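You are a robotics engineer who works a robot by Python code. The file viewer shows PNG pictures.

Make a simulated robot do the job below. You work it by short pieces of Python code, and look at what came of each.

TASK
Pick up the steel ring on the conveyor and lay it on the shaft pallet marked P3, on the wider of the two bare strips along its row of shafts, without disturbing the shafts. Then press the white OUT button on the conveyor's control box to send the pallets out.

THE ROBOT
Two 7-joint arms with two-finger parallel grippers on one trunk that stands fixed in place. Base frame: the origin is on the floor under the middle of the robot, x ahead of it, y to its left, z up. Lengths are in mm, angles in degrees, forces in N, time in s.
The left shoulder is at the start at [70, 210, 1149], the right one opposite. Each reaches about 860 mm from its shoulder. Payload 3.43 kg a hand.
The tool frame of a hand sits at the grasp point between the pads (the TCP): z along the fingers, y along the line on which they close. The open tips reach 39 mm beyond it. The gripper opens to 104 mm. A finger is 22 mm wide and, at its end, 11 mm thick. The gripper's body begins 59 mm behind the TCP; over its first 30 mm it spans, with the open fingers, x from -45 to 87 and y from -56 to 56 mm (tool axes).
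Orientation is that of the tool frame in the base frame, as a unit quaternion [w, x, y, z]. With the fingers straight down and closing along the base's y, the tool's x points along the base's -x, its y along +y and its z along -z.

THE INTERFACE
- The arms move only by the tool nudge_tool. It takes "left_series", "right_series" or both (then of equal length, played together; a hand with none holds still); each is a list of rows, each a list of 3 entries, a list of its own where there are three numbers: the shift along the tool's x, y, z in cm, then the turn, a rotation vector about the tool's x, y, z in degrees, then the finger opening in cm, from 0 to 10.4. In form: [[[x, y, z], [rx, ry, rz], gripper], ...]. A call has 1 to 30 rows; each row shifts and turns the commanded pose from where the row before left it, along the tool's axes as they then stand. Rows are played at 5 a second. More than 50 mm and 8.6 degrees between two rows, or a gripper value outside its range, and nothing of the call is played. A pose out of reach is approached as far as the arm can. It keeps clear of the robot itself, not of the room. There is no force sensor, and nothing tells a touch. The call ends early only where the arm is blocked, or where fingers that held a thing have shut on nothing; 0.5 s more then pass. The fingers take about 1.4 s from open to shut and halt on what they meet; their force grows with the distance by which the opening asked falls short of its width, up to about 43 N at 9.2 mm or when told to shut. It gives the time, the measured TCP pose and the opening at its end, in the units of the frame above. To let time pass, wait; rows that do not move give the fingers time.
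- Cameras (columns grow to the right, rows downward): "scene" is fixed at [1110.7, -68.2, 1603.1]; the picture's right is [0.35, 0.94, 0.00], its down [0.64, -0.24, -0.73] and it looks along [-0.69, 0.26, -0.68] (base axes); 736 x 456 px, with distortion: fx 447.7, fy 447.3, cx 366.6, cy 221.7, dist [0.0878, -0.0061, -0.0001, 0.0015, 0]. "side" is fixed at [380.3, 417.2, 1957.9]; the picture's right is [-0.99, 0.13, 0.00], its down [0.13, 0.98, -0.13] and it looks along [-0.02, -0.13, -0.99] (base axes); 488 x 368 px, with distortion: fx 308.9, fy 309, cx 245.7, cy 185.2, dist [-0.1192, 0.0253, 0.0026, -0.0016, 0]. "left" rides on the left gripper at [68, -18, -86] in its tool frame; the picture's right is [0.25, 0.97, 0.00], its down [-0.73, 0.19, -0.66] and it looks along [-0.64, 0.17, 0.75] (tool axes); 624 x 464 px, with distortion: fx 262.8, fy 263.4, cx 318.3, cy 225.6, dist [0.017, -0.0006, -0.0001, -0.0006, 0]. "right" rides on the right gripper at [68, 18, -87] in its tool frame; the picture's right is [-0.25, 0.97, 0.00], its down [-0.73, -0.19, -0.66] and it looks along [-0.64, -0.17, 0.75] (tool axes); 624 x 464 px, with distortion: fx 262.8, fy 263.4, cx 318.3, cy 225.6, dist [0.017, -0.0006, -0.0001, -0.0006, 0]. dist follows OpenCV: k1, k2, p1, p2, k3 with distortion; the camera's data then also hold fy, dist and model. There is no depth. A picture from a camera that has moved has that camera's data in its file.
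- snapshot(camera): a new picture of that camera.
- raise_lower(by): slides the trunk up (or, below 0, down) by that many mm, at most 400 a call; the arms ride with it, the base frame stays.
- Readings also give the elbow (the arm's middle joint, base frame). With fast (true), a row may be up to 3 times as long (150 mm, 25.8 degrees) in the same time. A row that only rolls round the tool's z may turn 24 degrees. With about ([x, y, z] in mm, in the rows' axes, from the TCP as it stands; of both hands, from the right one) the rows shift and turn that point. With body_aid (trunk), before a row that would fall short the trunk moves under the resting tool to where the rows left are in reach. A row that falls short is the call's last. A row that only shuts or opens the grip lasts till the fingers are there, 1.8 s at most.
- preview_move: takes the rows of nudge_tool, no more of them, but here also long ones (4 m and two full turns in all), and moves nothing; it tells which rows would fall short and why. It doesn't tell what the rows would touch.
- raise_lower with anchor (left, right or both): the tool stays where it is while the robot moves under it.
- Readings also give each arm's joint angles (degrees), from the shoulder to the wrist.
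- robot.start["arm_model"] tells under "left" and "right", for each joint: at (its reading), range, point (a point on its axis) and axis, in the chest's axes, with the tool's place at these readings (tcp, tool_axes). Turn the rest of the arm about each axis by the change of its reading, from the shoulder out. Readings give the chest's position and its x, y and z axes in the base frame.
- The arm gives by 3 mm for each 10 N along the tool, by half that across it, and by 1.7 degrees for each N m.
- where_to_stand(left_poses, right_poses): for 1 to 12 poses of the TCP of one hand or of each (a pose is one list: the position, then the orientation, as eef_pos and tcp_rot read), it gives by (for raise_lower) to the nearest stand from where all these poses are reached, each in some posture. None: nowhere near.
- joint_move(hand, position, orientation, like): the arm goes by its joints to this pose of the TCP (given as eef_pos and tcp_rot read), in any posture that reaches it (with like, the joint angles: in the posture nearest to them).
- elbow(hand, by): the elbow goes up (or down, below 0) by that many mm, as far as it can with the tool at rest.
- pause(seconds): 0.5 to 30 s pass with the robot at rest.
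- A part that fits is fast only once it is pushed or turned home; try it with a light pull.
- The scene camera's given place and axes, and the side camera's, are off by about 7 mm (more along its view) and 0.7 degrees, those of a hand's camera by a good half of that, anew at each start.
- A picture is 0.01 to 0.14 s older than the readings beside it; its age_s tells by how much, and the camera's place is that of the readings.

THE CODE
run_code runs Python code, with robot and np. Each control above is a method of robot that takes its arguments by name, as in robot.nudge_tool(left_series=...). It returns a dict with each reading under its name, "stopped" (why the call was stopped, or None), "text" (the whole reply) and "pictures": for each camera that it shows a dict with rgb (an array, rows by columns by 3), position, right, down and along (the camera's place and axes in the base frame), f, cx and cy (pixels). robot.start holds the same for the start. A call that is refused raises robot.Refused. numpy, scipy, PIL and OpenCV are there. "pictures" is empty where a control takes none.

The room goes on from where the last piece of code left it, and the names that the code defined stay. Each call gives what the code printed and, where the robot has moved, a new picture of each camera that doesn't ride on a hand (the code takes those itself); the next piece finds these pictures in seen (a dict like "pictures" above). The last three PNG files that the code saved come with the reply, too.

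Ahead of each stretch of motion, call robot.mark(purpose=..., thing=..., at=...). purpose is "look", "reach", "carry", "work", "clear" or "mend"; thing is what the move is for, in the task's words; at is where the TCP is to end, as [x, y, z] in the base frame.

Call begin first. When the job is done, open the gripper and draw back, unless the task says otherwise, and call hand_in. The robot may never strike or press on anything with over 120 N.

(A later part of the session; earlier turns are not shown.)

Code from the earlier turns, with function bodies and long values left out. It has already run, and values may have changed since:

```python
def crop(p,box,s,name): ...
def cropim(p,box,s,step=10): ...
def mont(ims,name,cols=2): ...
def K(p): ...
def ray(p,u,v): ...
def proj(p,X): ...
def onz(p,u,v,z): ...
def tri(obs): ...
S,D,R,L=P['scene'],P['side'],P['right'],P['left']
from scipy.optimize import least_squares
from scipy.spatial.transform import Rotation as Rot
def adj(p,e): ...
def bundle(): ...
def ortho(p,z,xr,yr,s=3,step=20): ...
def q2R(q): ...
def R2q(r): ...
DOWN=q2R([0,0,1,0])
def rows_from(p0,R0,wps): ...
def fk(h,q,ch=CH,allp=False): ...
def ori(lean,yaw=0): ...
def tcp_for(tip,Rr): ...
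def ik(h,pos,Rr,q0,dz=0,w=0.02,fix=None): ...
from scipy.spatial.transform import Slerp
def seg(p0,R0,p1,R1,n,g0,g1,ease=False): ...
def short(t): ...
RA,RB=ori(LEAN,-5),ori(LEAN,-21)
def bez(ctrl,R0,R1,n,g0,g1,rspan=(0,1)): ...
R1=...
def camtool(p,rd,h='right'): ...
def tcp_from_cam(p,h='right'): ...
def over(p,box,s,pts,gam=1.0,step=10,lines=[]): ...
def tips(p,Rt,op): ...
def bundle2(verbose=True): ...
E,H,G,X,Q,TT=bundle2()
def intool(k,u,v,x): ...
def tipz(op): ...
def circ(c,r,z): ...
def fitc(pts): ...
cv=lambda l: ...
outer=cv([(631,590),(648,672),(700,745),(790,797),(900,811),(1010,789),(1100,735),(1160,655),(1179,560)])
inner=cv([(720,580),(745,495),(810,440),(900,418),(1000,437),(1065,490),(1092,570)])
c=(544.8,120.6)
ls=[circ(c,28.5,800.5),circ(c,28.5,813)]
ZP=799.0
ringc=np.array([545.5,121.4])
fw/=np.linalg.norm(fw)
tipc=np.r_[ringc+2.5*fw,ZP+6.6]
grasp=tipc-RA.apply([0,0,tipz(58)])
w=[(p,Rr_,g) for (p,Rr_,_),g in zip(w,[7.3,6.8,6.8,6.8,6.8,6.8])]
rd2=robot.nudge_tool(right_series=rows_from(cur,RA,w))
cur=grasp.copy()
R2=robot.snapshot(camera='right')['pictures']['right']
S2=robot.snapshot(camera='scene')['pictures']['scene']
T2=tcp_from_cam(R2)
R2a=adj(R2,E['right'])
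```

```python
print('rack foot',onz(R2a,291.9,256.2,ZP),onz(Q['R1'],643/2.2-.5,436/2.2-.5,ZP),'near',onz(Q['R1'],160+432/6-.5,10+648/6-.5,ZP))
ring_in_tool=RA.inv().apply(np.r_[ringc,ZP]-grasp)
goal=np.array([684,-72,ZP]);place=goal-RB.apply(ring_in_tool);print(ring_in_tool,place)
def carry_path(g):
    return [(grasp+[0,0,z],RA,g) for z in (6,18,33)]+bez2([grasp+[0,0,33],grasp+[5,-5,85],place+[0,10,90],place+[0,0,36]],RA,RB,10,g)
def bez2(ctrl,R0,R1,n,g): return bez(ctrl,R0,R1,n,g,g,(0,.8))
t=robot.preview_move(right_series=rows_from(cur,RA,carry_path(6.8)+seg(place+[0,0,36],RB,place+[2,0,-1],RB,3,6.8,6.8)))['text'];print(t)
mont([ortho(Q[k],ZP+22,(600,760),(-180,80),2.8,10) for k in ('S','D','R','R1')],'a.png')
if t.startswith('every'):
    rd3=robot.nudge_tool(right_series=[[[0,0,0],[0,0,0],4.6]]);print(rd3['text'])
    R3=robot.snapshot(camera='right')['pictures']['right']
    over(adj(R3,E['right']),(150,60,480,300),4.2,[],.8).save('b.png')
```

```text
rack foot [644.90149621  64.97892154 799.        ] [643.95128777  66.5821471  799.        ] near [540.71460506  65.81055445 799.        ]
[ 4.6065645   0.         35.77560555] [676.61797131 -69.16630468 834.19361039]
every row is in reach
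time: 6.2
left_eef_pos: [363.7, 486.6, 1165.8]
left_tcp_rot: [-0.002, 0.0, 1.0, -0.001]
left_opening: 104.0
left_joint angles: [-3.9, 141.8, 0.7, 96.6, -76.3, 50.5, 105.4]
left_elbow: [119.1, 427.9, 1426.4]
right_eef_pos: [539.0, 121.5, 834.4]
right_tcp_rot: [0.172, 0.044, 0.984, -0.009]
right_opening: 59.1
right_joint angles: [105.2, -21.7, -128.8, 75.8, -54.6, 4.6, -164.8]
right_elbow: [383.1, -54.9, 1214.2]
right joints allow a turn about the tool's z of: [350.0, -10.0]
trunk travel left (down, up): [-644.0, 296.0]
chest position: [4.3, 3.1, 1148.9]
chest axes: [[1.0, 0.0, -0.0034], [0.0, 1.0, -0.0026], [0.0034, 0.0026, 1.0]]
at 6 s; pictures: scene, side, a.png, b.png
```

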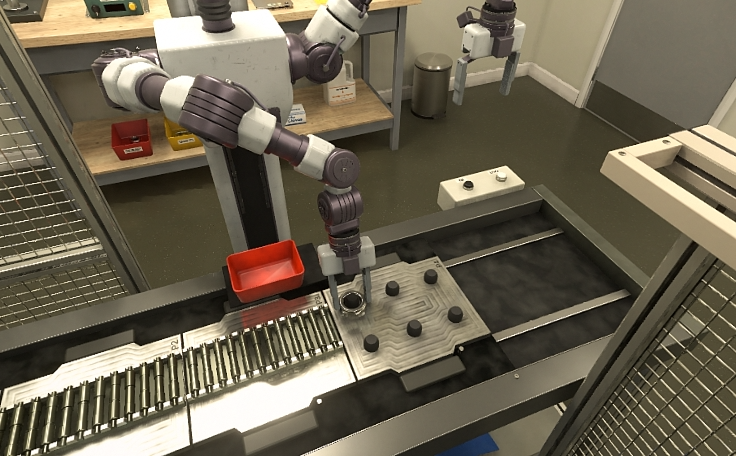

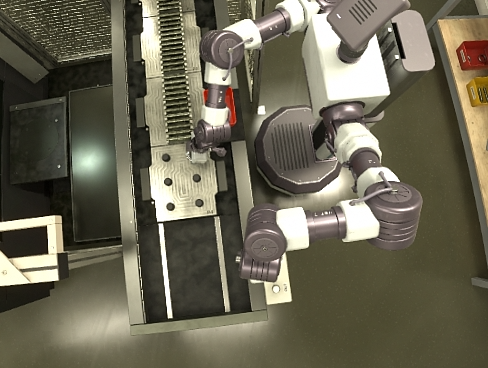

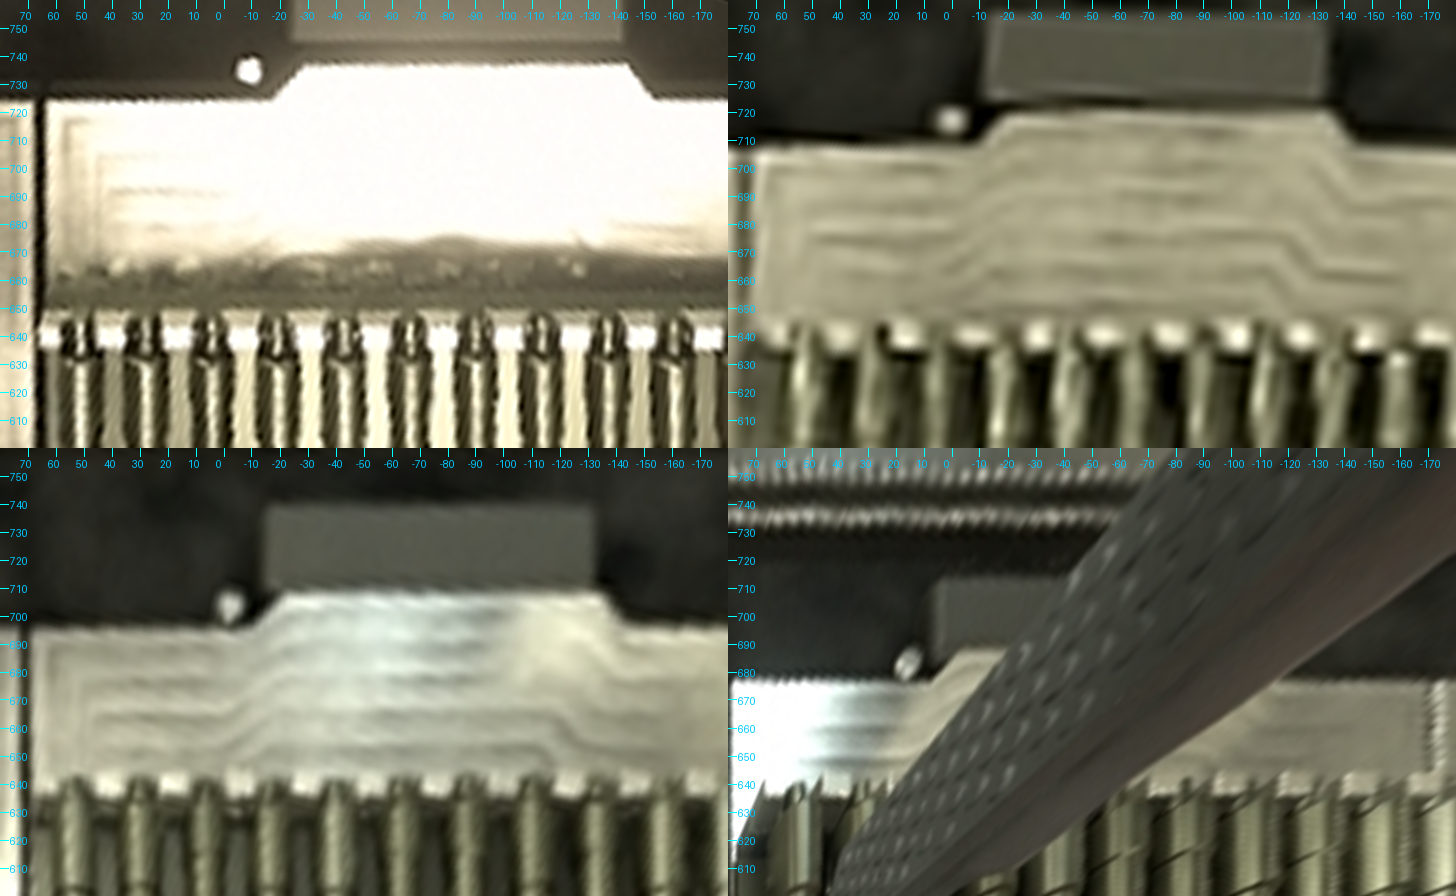

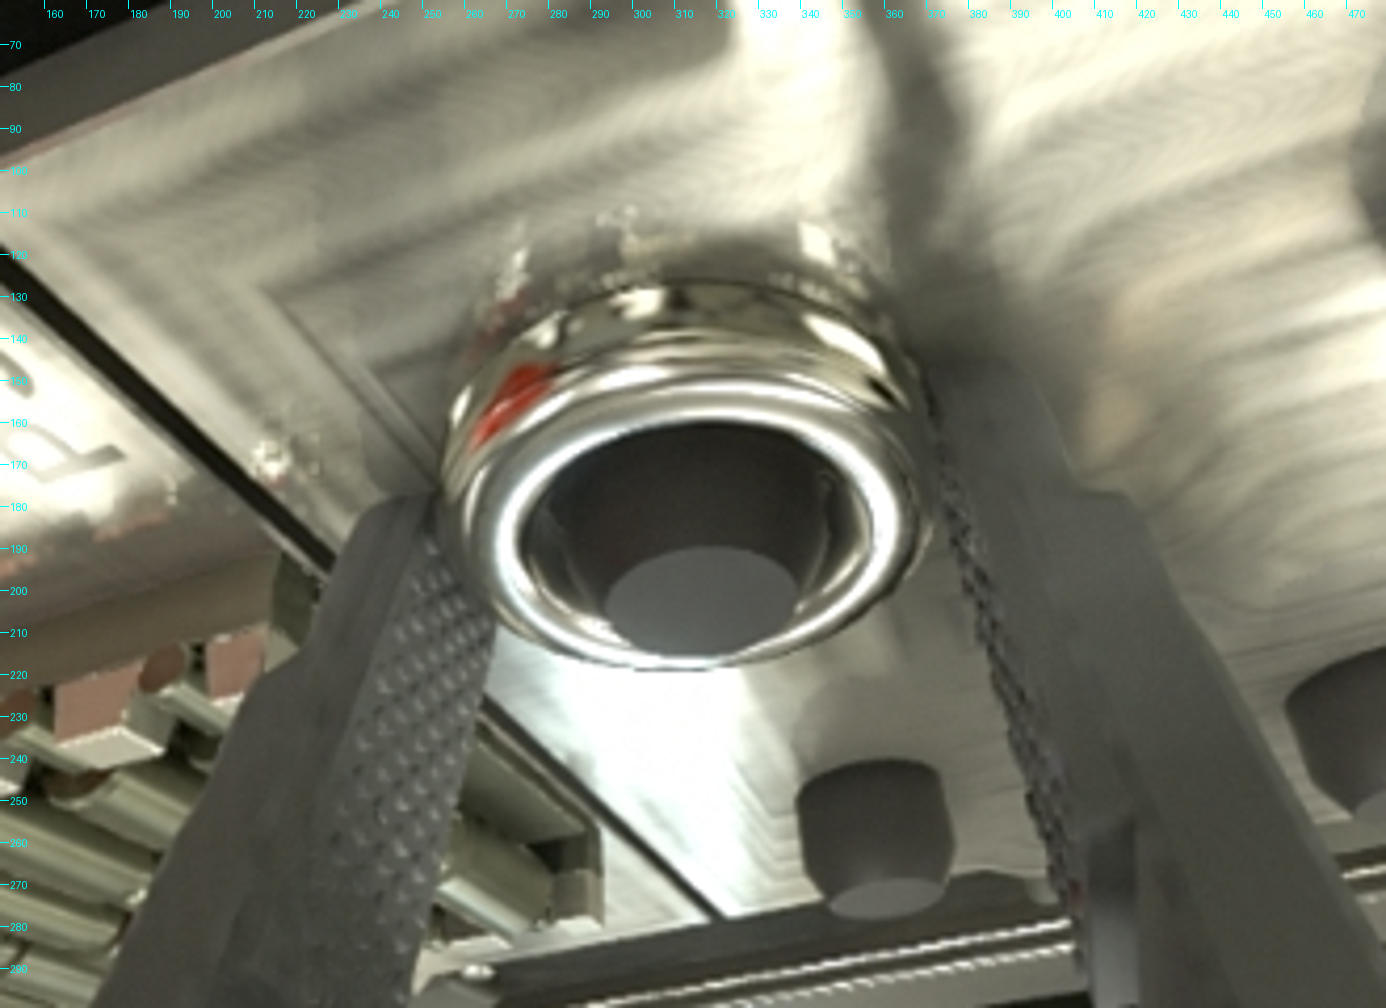

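```python
robot.mark(purpose='carry',thing='steel ring to the wider strip of pallet P3',at=place.round(1).tolist())
w=carry_path(4.6)
rd4=robot.nudge_tool(right_series=rows_from(cur,RA,w));print(rd4['text'],rd4['stopped']);cur=w[-1][0].copy();print(cur,np.round(R2q(RB),3))
R4=robot.snapshot(camera='right')['pictures']['right'];S4=robot.snapshot(camera='scene')['pictures']['scene']
T4=tcp_from_cam(R4);print(T4[0])
R4a=adj(R4,E['right'])
over(R4a,(0,0,624,360),2.3,[],.8,20,lines=[circ(goal,29.5,ZP),np.array([[645,y,ZP+24] for y in range(-220,60,10)]),np.array([[727.5,y,ZP] for y in range(-145,-20,10)]),np.array([[714,y,ZP] for y in range(-220,60,10)])]).save('a.png')
over(R4a,(150,60,480,300),4.2,[],.8).save('b.png')
over(adj(S4,E['scene']),(200,280,360,440),7,[],lines=[circ(goal,29.5,ZP),circ(goal,29.5,ZP+36+13)]).save('c.png')
```

```text
time: 9.2
left_eef_pos: [364.2, 490.9, 1166.6]
left_tcp_rot: [-0.002, 0.0, 1.0, -0.001]
left_opening: 104.0
left_joint angles: [-3.7, 141.7, 0.6, 96.6, -76.3, 50.4, 105.2]
left_elbow: [118.0, 429.7, 1426.5]
right_eef_pos: [677.6, -69.6, 869.5]
right_tcp_rot: [0.171, 0.179, 0.968, -0.033]
right_opening: 59.1
right_joint angles: [107.0, -5.6, -143.2, 63.7, -46.8, 17.5, -173.2]
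right_elbow: [411.8, -153.8, 1226.1]
right joints allow a turn about the tool's z of: [360.0, 0.0]
trunk travel left (down, up): [-644.0, 296.0]
chest position: [4.3, 2.1, 1150.1]
chest axes: [[1.0, 0.0, -0.0044], [0.0, 1.0, -0.0017], [0.0044, 0.0017, 1.0]] None
[676.61797131 -69.16630468 870.19361039] [ 0.171  0.179  0.968 -0.032]
[676.40462856 -68.96081506 868.09020879]
at 9 s; pictures: scene, side, a.png, b.png, c.png
```

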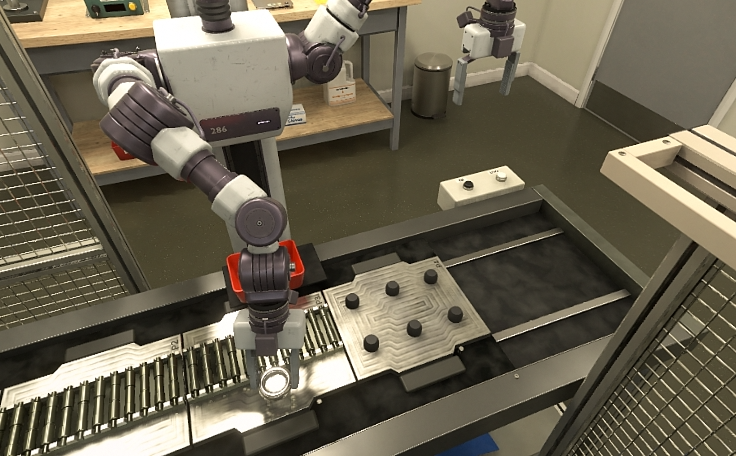

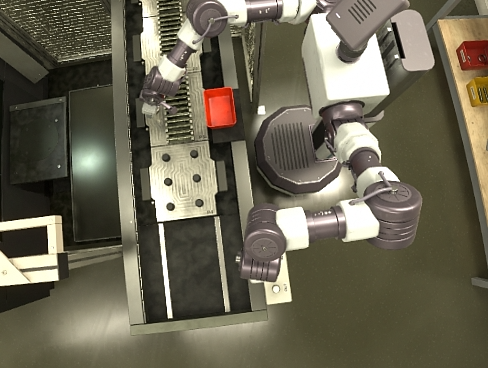

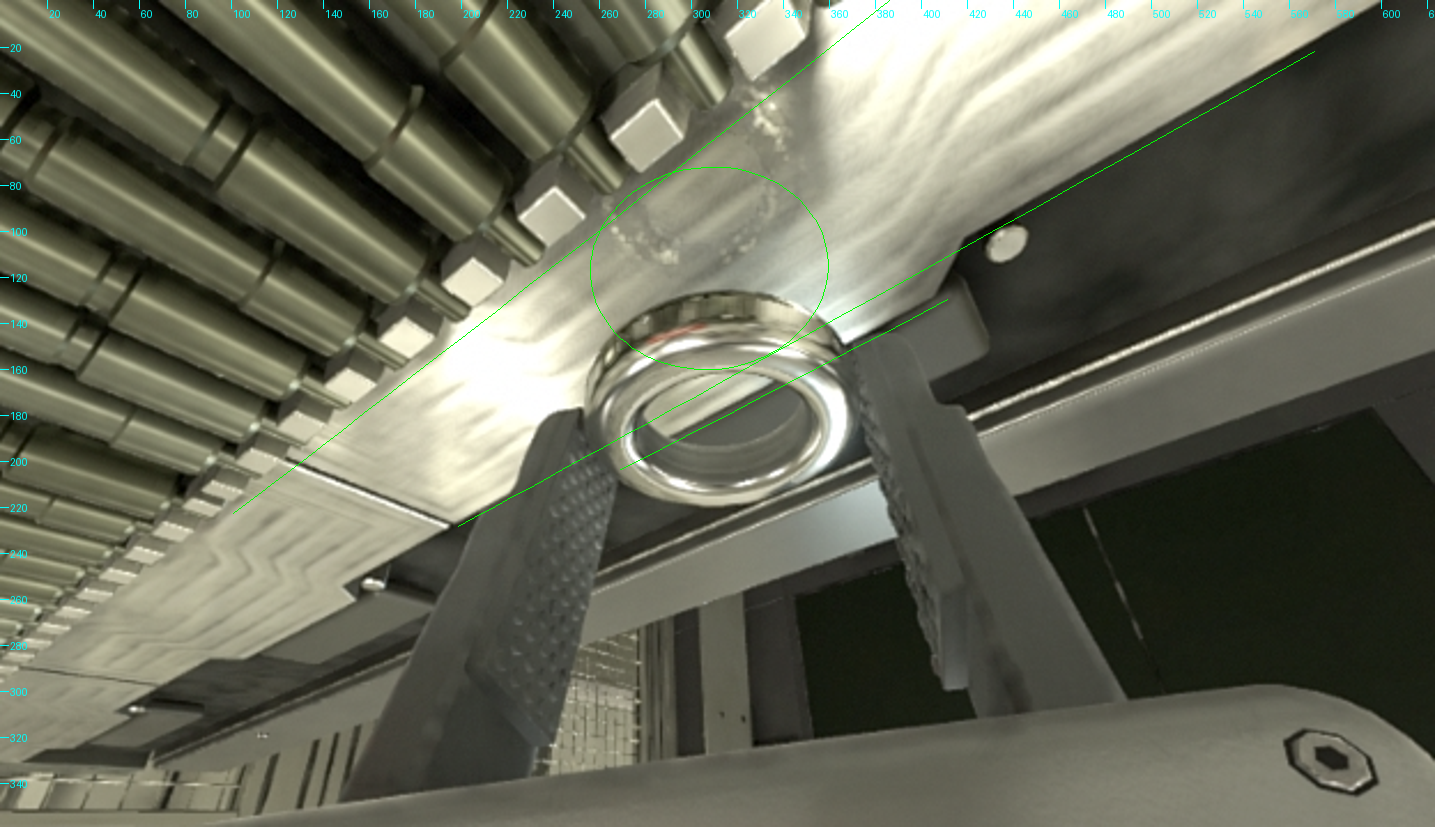

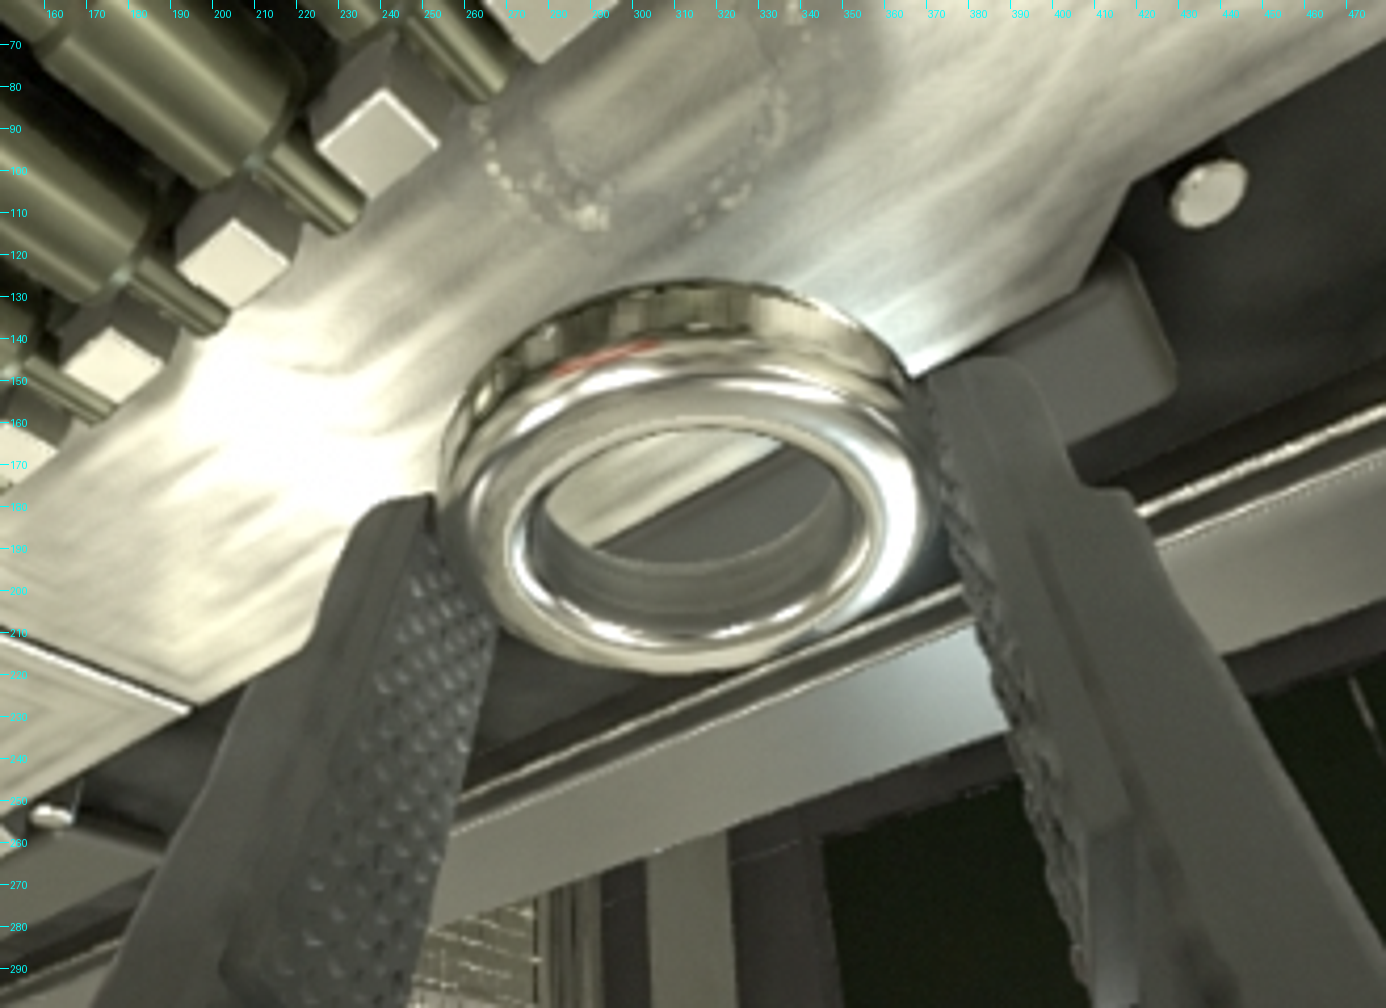

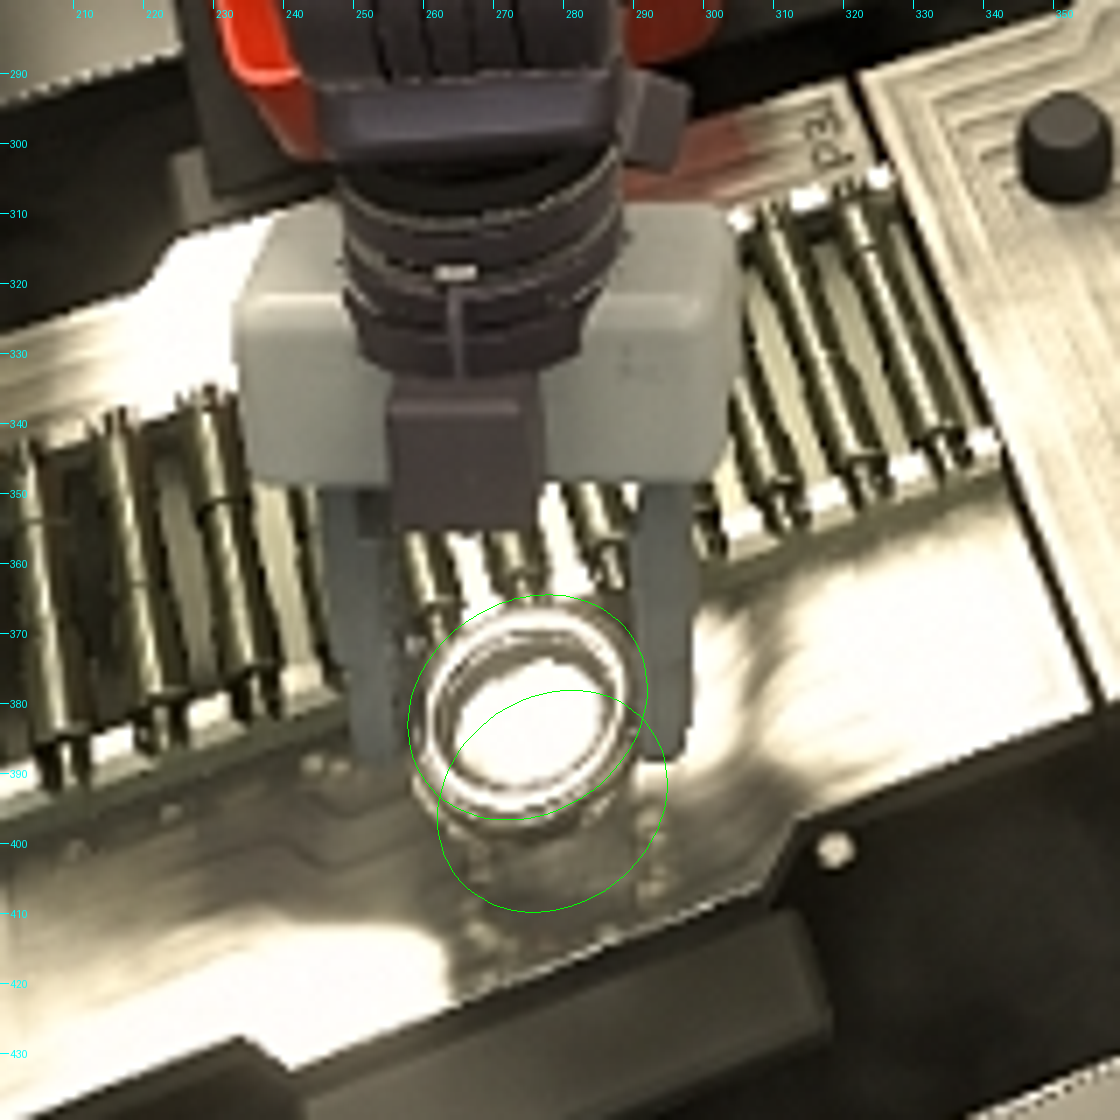

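```python
tgt=place+[0,0,1.0]
w=[(cur+(tgt-cur)*f,RB,4.6) for f in (0.25,0.57,0.82,0.95,1.0)]
rows=rows_from(cur,RB,w)
t=robot.preview_move(right_series=rows)['text'];print(t)
if t.startswith('every'):
    robot.mark(purpose='carry',thing='steel ring to the wider strip of pallet P3',at=tgt.round(1).tolist())
    rd5=robot.nudge_tool(right_series=rows);print(rd5['text'],rd5['stopped']);cur=tgt.copy()
    R5=robot.snapshot(camera='right')['pictures']['right'];S5=robot.snapshot(camera='scene')['pictures']['scene']
    print(tcp_from_cam(R5)[0])
    R5a=adj(R5,E['right'])
    over(R5a,(150,60,480,300),4.2,[],.8,lines=[np.array([[645,y,ZP+24] for y in range(-220,60,10)]),np.array([[714,y,ZP] for y in range(-220,60,10)])]).save('a.png')
    over(adj(S5,E['scene']),(220,340,340,440),9,[]).save('b.png')
```

```text
every row is in reach
time: 10.5
left_eef_pos: [363.9, 491.0, 1166.7]
left_tcp_rot: [-0.002, 0.0, 1.0, -0.001]
left_opening: 104.0
left_joint angles: [-3.7, 141.7, 0.6, 96.6, -76.3, 50.4, 105.2]
left_elbow: [118.0, 429.7, 1426.5]
right_eef_pos: [678.5, -68.1, 835.1]
right_tcp_rot: [0.17, 0.179, 0.968, -0.033]
right_opening: 59.1
right_joint angles: [103.0, -6.3, -144.4, 61.6, -45.2, 15.5, -173.0]
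right_elbow: [416.0, -150.5, 1204.1]
right joints allow a turn about the tool's z of: [360.0, 0.0]
trunk travel left (down, up): [-644.0, 296.0]
chest position: [4.1, 2.3, 1150.1]
chest axes: [[1.0, 0.0, -0.0042], [0.0, 1.0, -0.0019], [0.0042, 0.0019, 1.0]] None
[676.60233098 -68.80446808 834.8291202 ]
at 11 s; pictures: scene, side, a.png, b.png
```

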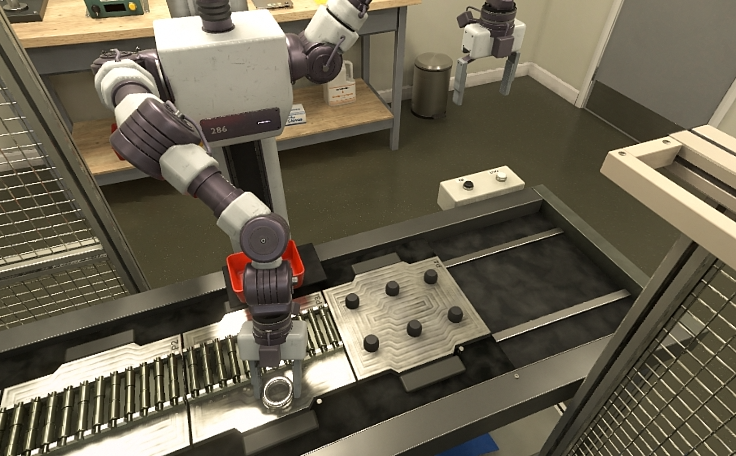

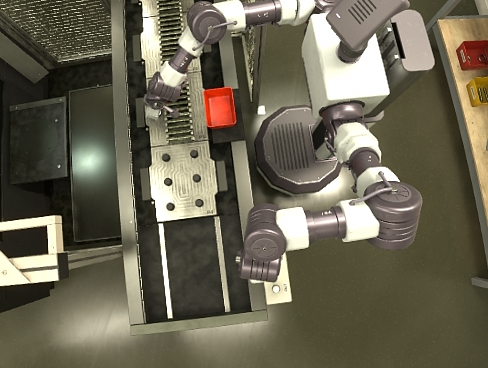

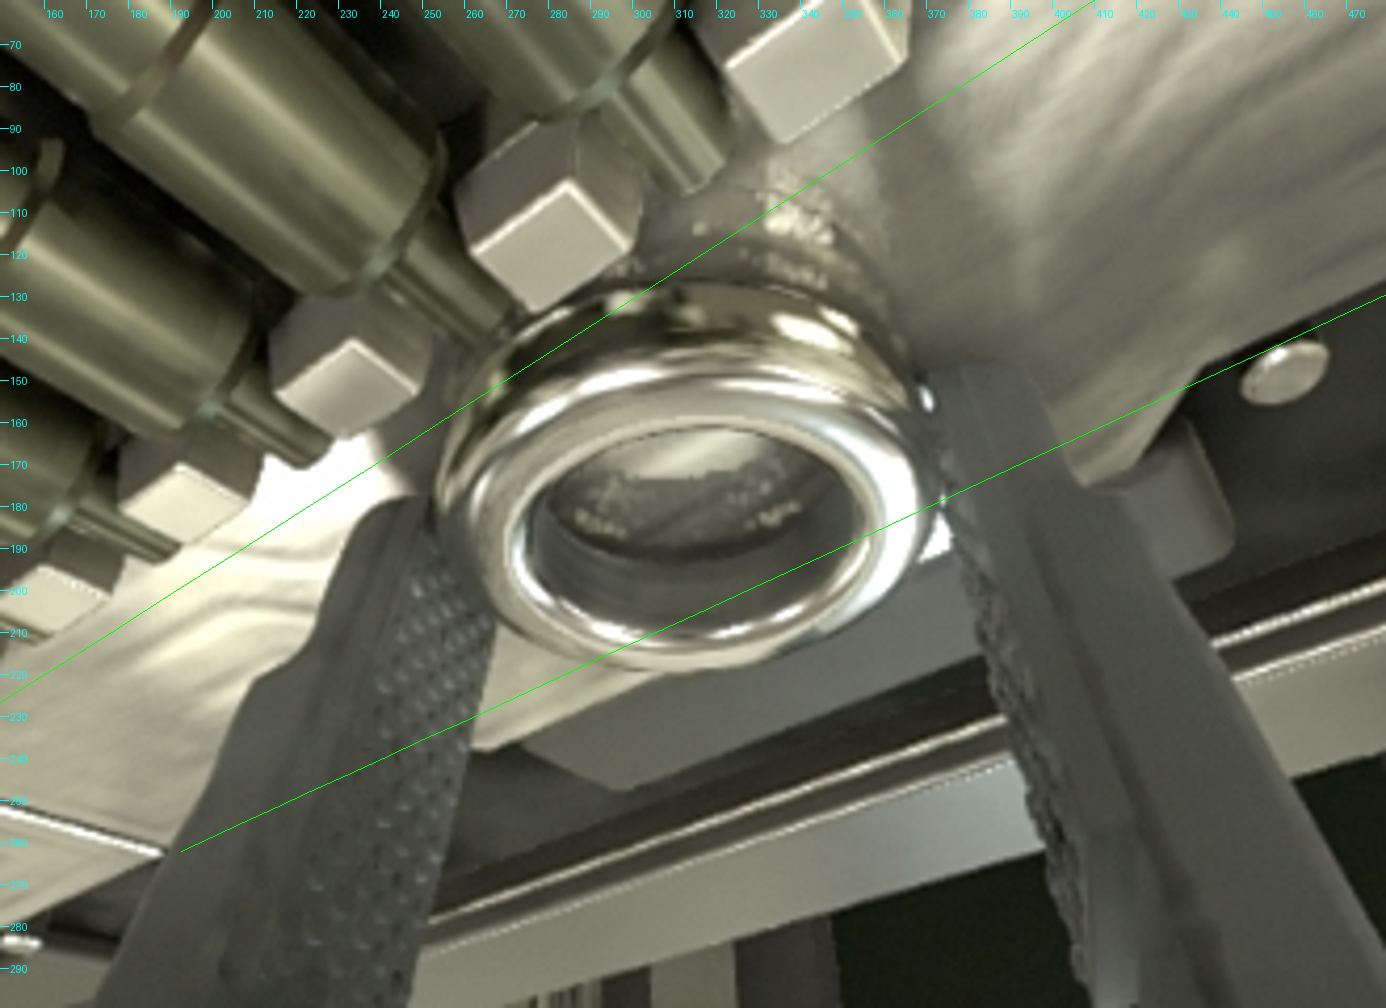

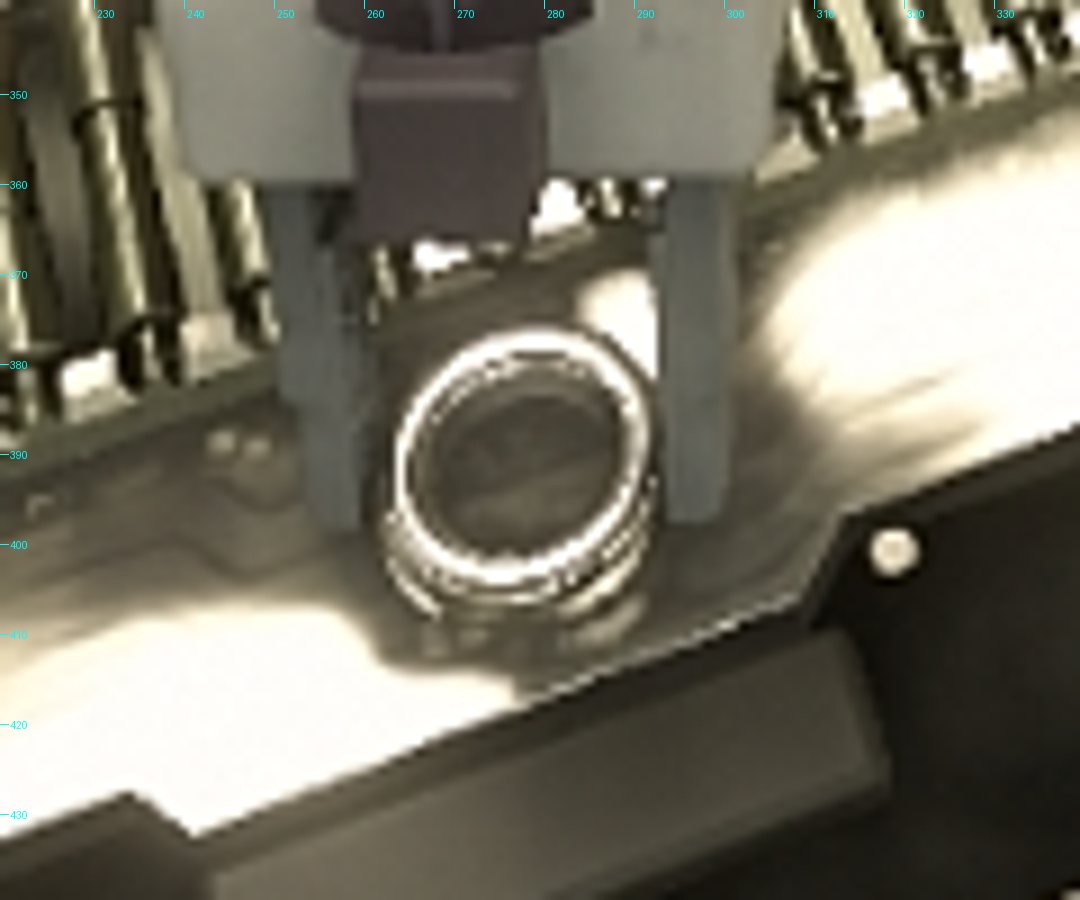

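```python
ok=None
for end,Rc in [([600,-45,1000],ori(20,-21)),([610,-50,990],ori(20,-26)),([620,-55,980],ori(22,-30))]:
    w=[(cur,RB,6.7),(cur+[0,0,8],RB,6.7),(cur+[0,0,26],RB,6.7),(cur+[0,0,52],RB,6.7)]
    p0=cur+[0,0,52];ctrl=np.array([p0,p0+[0,0,55],end],float);sl=Slerp([0,1],Rot.concatenate([RB,Rc]))
    for t_ in (.26,.5,.72,.9,1.):
        w.append(((1-t_)**2*ctrl[0]+2*t_*(1-t_)*ctrl[1]+t_**2*ctrl[2],sl(t_),min(10.4,6.7+3.7*t_)))
    rows=rows_from(cur,RB,w)
    t=robot.preview_move(right_series=rows)['text'];print(end,t)
    if t.startswith('every'): ok=rows;break
if ok:
    ok[0]=[[0,0,0],[0,0,0],6.7]
    robot.mark(purpose='clear',thing='steel ring',at=list(map(float,end)))
    rd6=robot.nudge_tool(right_series=ok);print(rd6['text'],rd6['stopped']);cur=np.array(end,float);Rcur=Rc
    R6=robot.snapshot(camera='right')['pictures']['right'];S6=robot.snapshot(camera='scene')['pictures']['scene'];L6=robot.snapshot(camera='left')['pictures']['left']
    over(adj(R6,E['right']),(0,0,624,360),2.3,[],.9,20).save('a.png')
    mont([ortho(adj(p,E['scene']),ZP+7,(460,760),(-240,90),2.2) for p in (S,S6)],'b.png')
    over(adj(L6,E['left']),(400,0,520,100),9,[X['btn'],X['b1'],X['b2']]).save('c.png')
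    print(tcp_from_cam(L6,'left')[0])
```

```text
[600, -45, 1000] every row is in reach
time: 13.1
left_eef_pos: [363.9, 490.9, 1166.7]
left_tcp_rot: [-0.002, 0.0, 1.0, -0.001]
left_opening: 104.0
left_joint angles: [-4.0, 141.8, 0.6, 96.4, -76.3, 50.6, 105.2]
left_elbow: [119.0, 427.9, 1425.9]
right_eef_pos: [602.3, -45.5, 999.9]
right_tcp_rot: [0.171, 0.179, 0.968, -0.03]
right_opening: 104.0
right_joint angles: [127.6, -2.0, -134.3, 87.1, -53.0, 20.5, -162.7]
right_elbow: [362.3, -176.4, 1344.2]
right joints allow a turn about the tool's z of: [350.0, -10.0]
trunk travel left (down, up): [-644.0, 296.0]
chest position: [3.6, 2.3, 1148.7]
chest axes: [[1.0, 0.0, -0.0035], [0.0, 1.0, -0.0018], [0.0035, 0.0018, 1.0]] None
[ 363.39065397  490.50992968 1164.87609543]
at 13 s; pictures: scene, side, a.png, b.png, c.png
```

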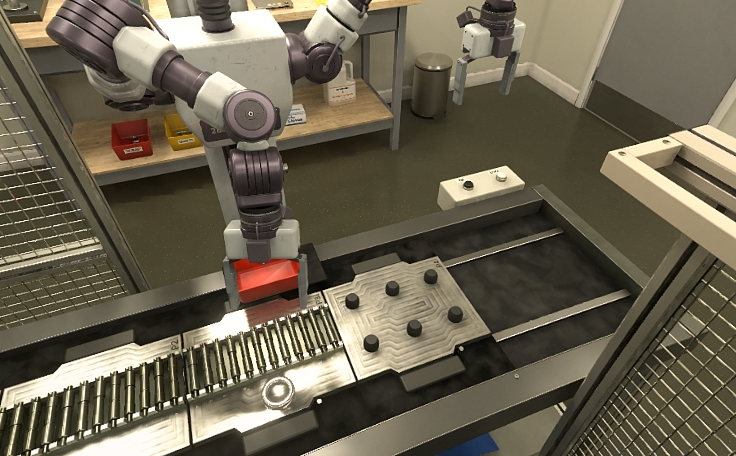

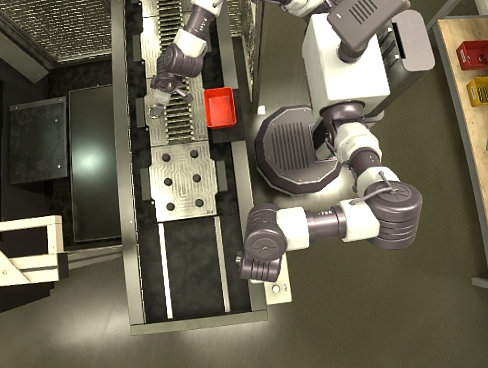

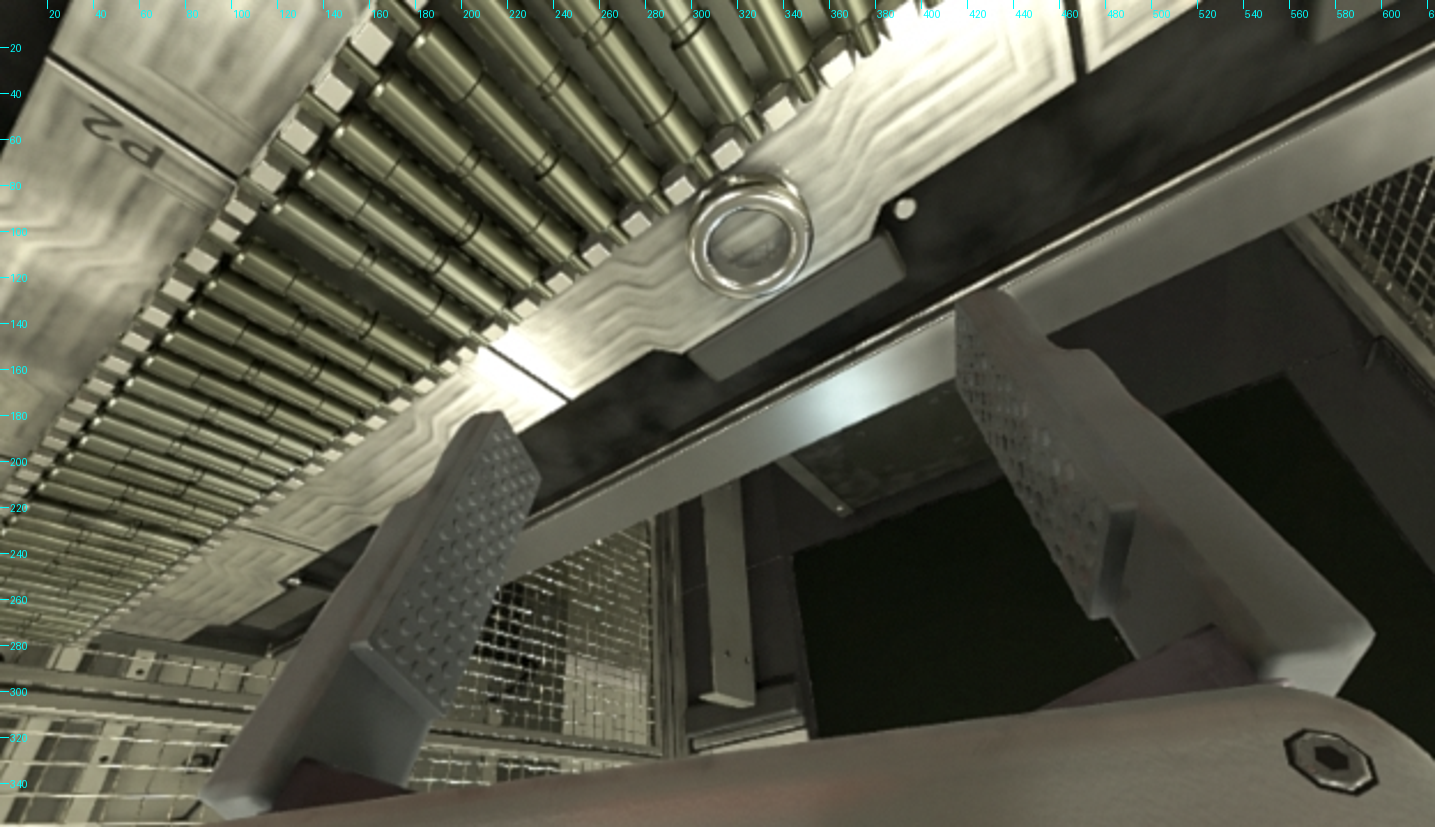

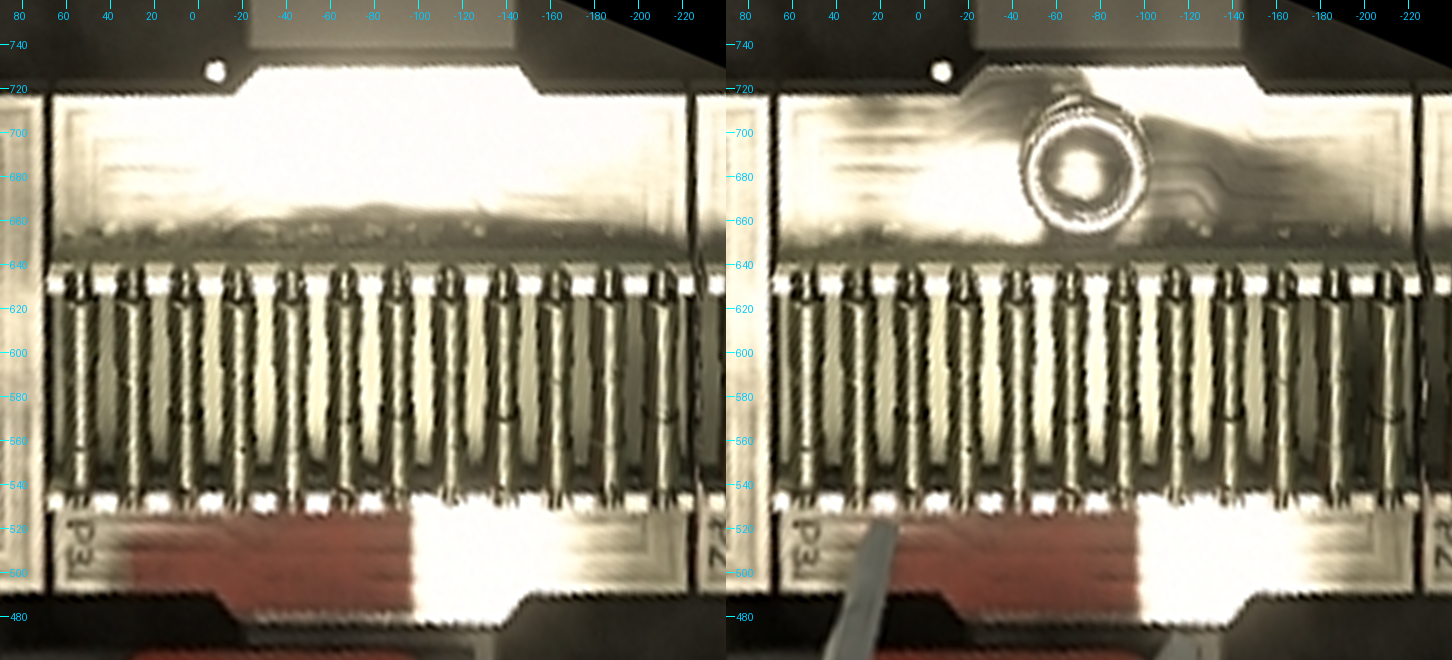

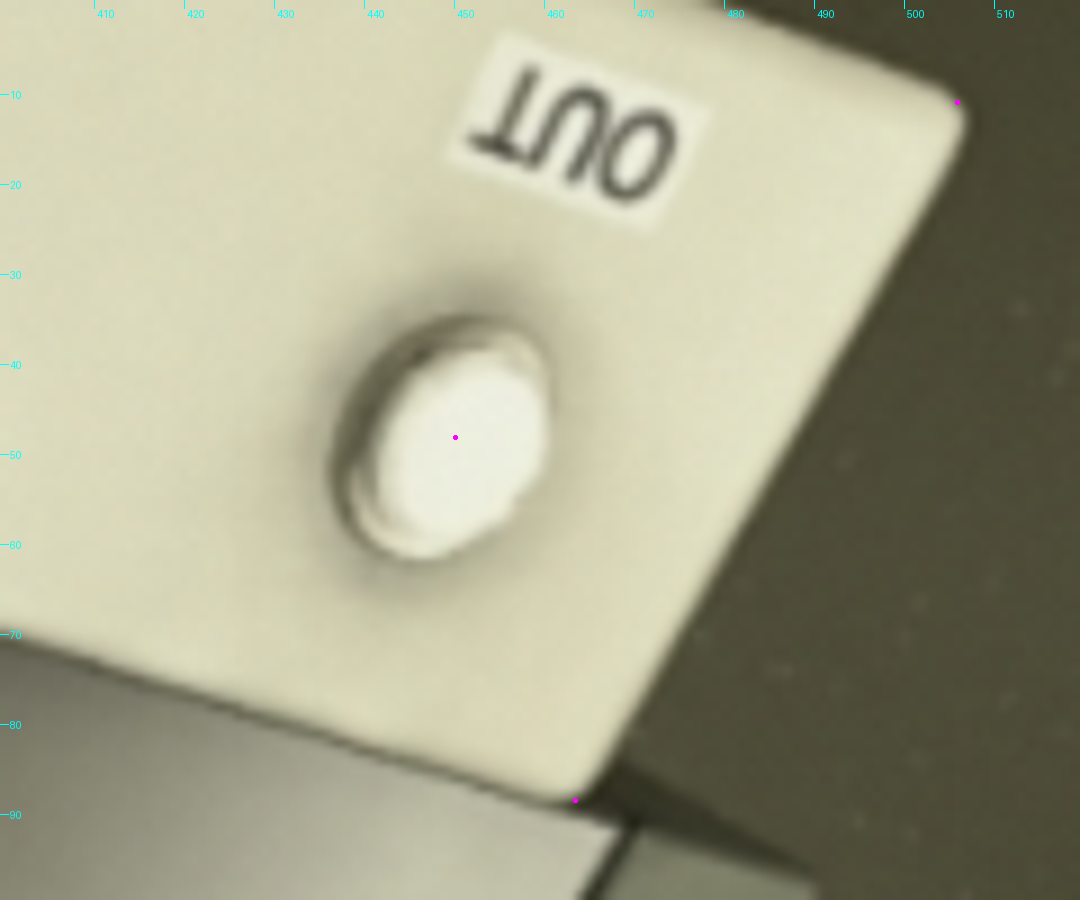

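```python
btn=X['btn'].copy()
lc=np.array([363.5,489.3,1165.2]);RL=q2R([-0.001,0,1,-0.001])
lh=btn+[0,0,tipz(0)+28]
w=bez([lc,lh+[0,0,150],lh],RL,DOWN,11,10.4,0)
w=[(p,R_,max(0,10.4-1.5*(k+1))) for k,(p,R_,g) in enumerate(w)]
rows=rows_from(lc,RL,w)
t=robot.preview_move(left_series=rows+[[[0,0,3.8],[0,0,0],0]])['text'];print(t,max(np.linalg.norm(r[0]) for r in rows))
if t.startswith('every'):
    robot.mark(purpose='reach',thing='white OUT button',at=lh.round(1).tolist())
    rd7=robot.nudge_tool(left_series=rows);print(rd7['text'],rd7['stopped']);lc=lh.copy()
    L7=robot.snapshot(camera='left')['pictures']['left'];S7=robot.snapshot(camera='scene')['pictures']['scene']
    T7=tcp_from_cam(L7,'left');print(lh,T7[0])
    L7a=adj(L7,E['left'])
    over(L7a,(0,0,624,360),2.3,[X[n] for n in ['btn','b1','b2','b3','bin','c2','c3']],.9,20).save('a.png')
    over(L7a,(260,70,380,230),7,[X['btn']],.9).save('b.png')
    over(adj(S7,E['scene']),(470,125,540,200),12,[X['btn']]).save('c.png')
```

```text
every row is in reach 4.099159242463626
time: 15.7
left_eef_pos: [301.6, 653.7, 879.7]
left_tcp_rot: [-0.003, -0.001, 1.0, 0.001]
left_opening: 0.0
left_joint angles: [-9.0, 110.8, -26.0, 86.6, -55.5, 22.2, 90.4]
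left_elbow: [115.8, 546.3, 1257.8]
right_eef_pos: [602.3, -45.4, 999.8]
right_tcp_rot: [0.17, 0.179, 0.968, -0.031]
right_opening: 104.0
right_joint angles: [127.5, -1.9, -134.3, 87.1, -52.9, 20.5, -162.8]
right_elbow: [364.1, -175.0, 1348.5]
left joints allow a turn about the tool's z of: [310.0, -90.0]
trunk travel left (down, up): [-644.0, 296.0]
chest position: [3.5, 3.3, 1149.4]
chest axes: [[1.0, 0.0, -0.0033], [0.0, 1.0, -0.0028], [0.0033, 0.0028, 1.0]] None
[302.70626208 653.5248734  878.99925793] [302.21537766 655.3629344  879.43199636]
at 16 s; pictures: scene, side, a.png, b.png, c.png
```

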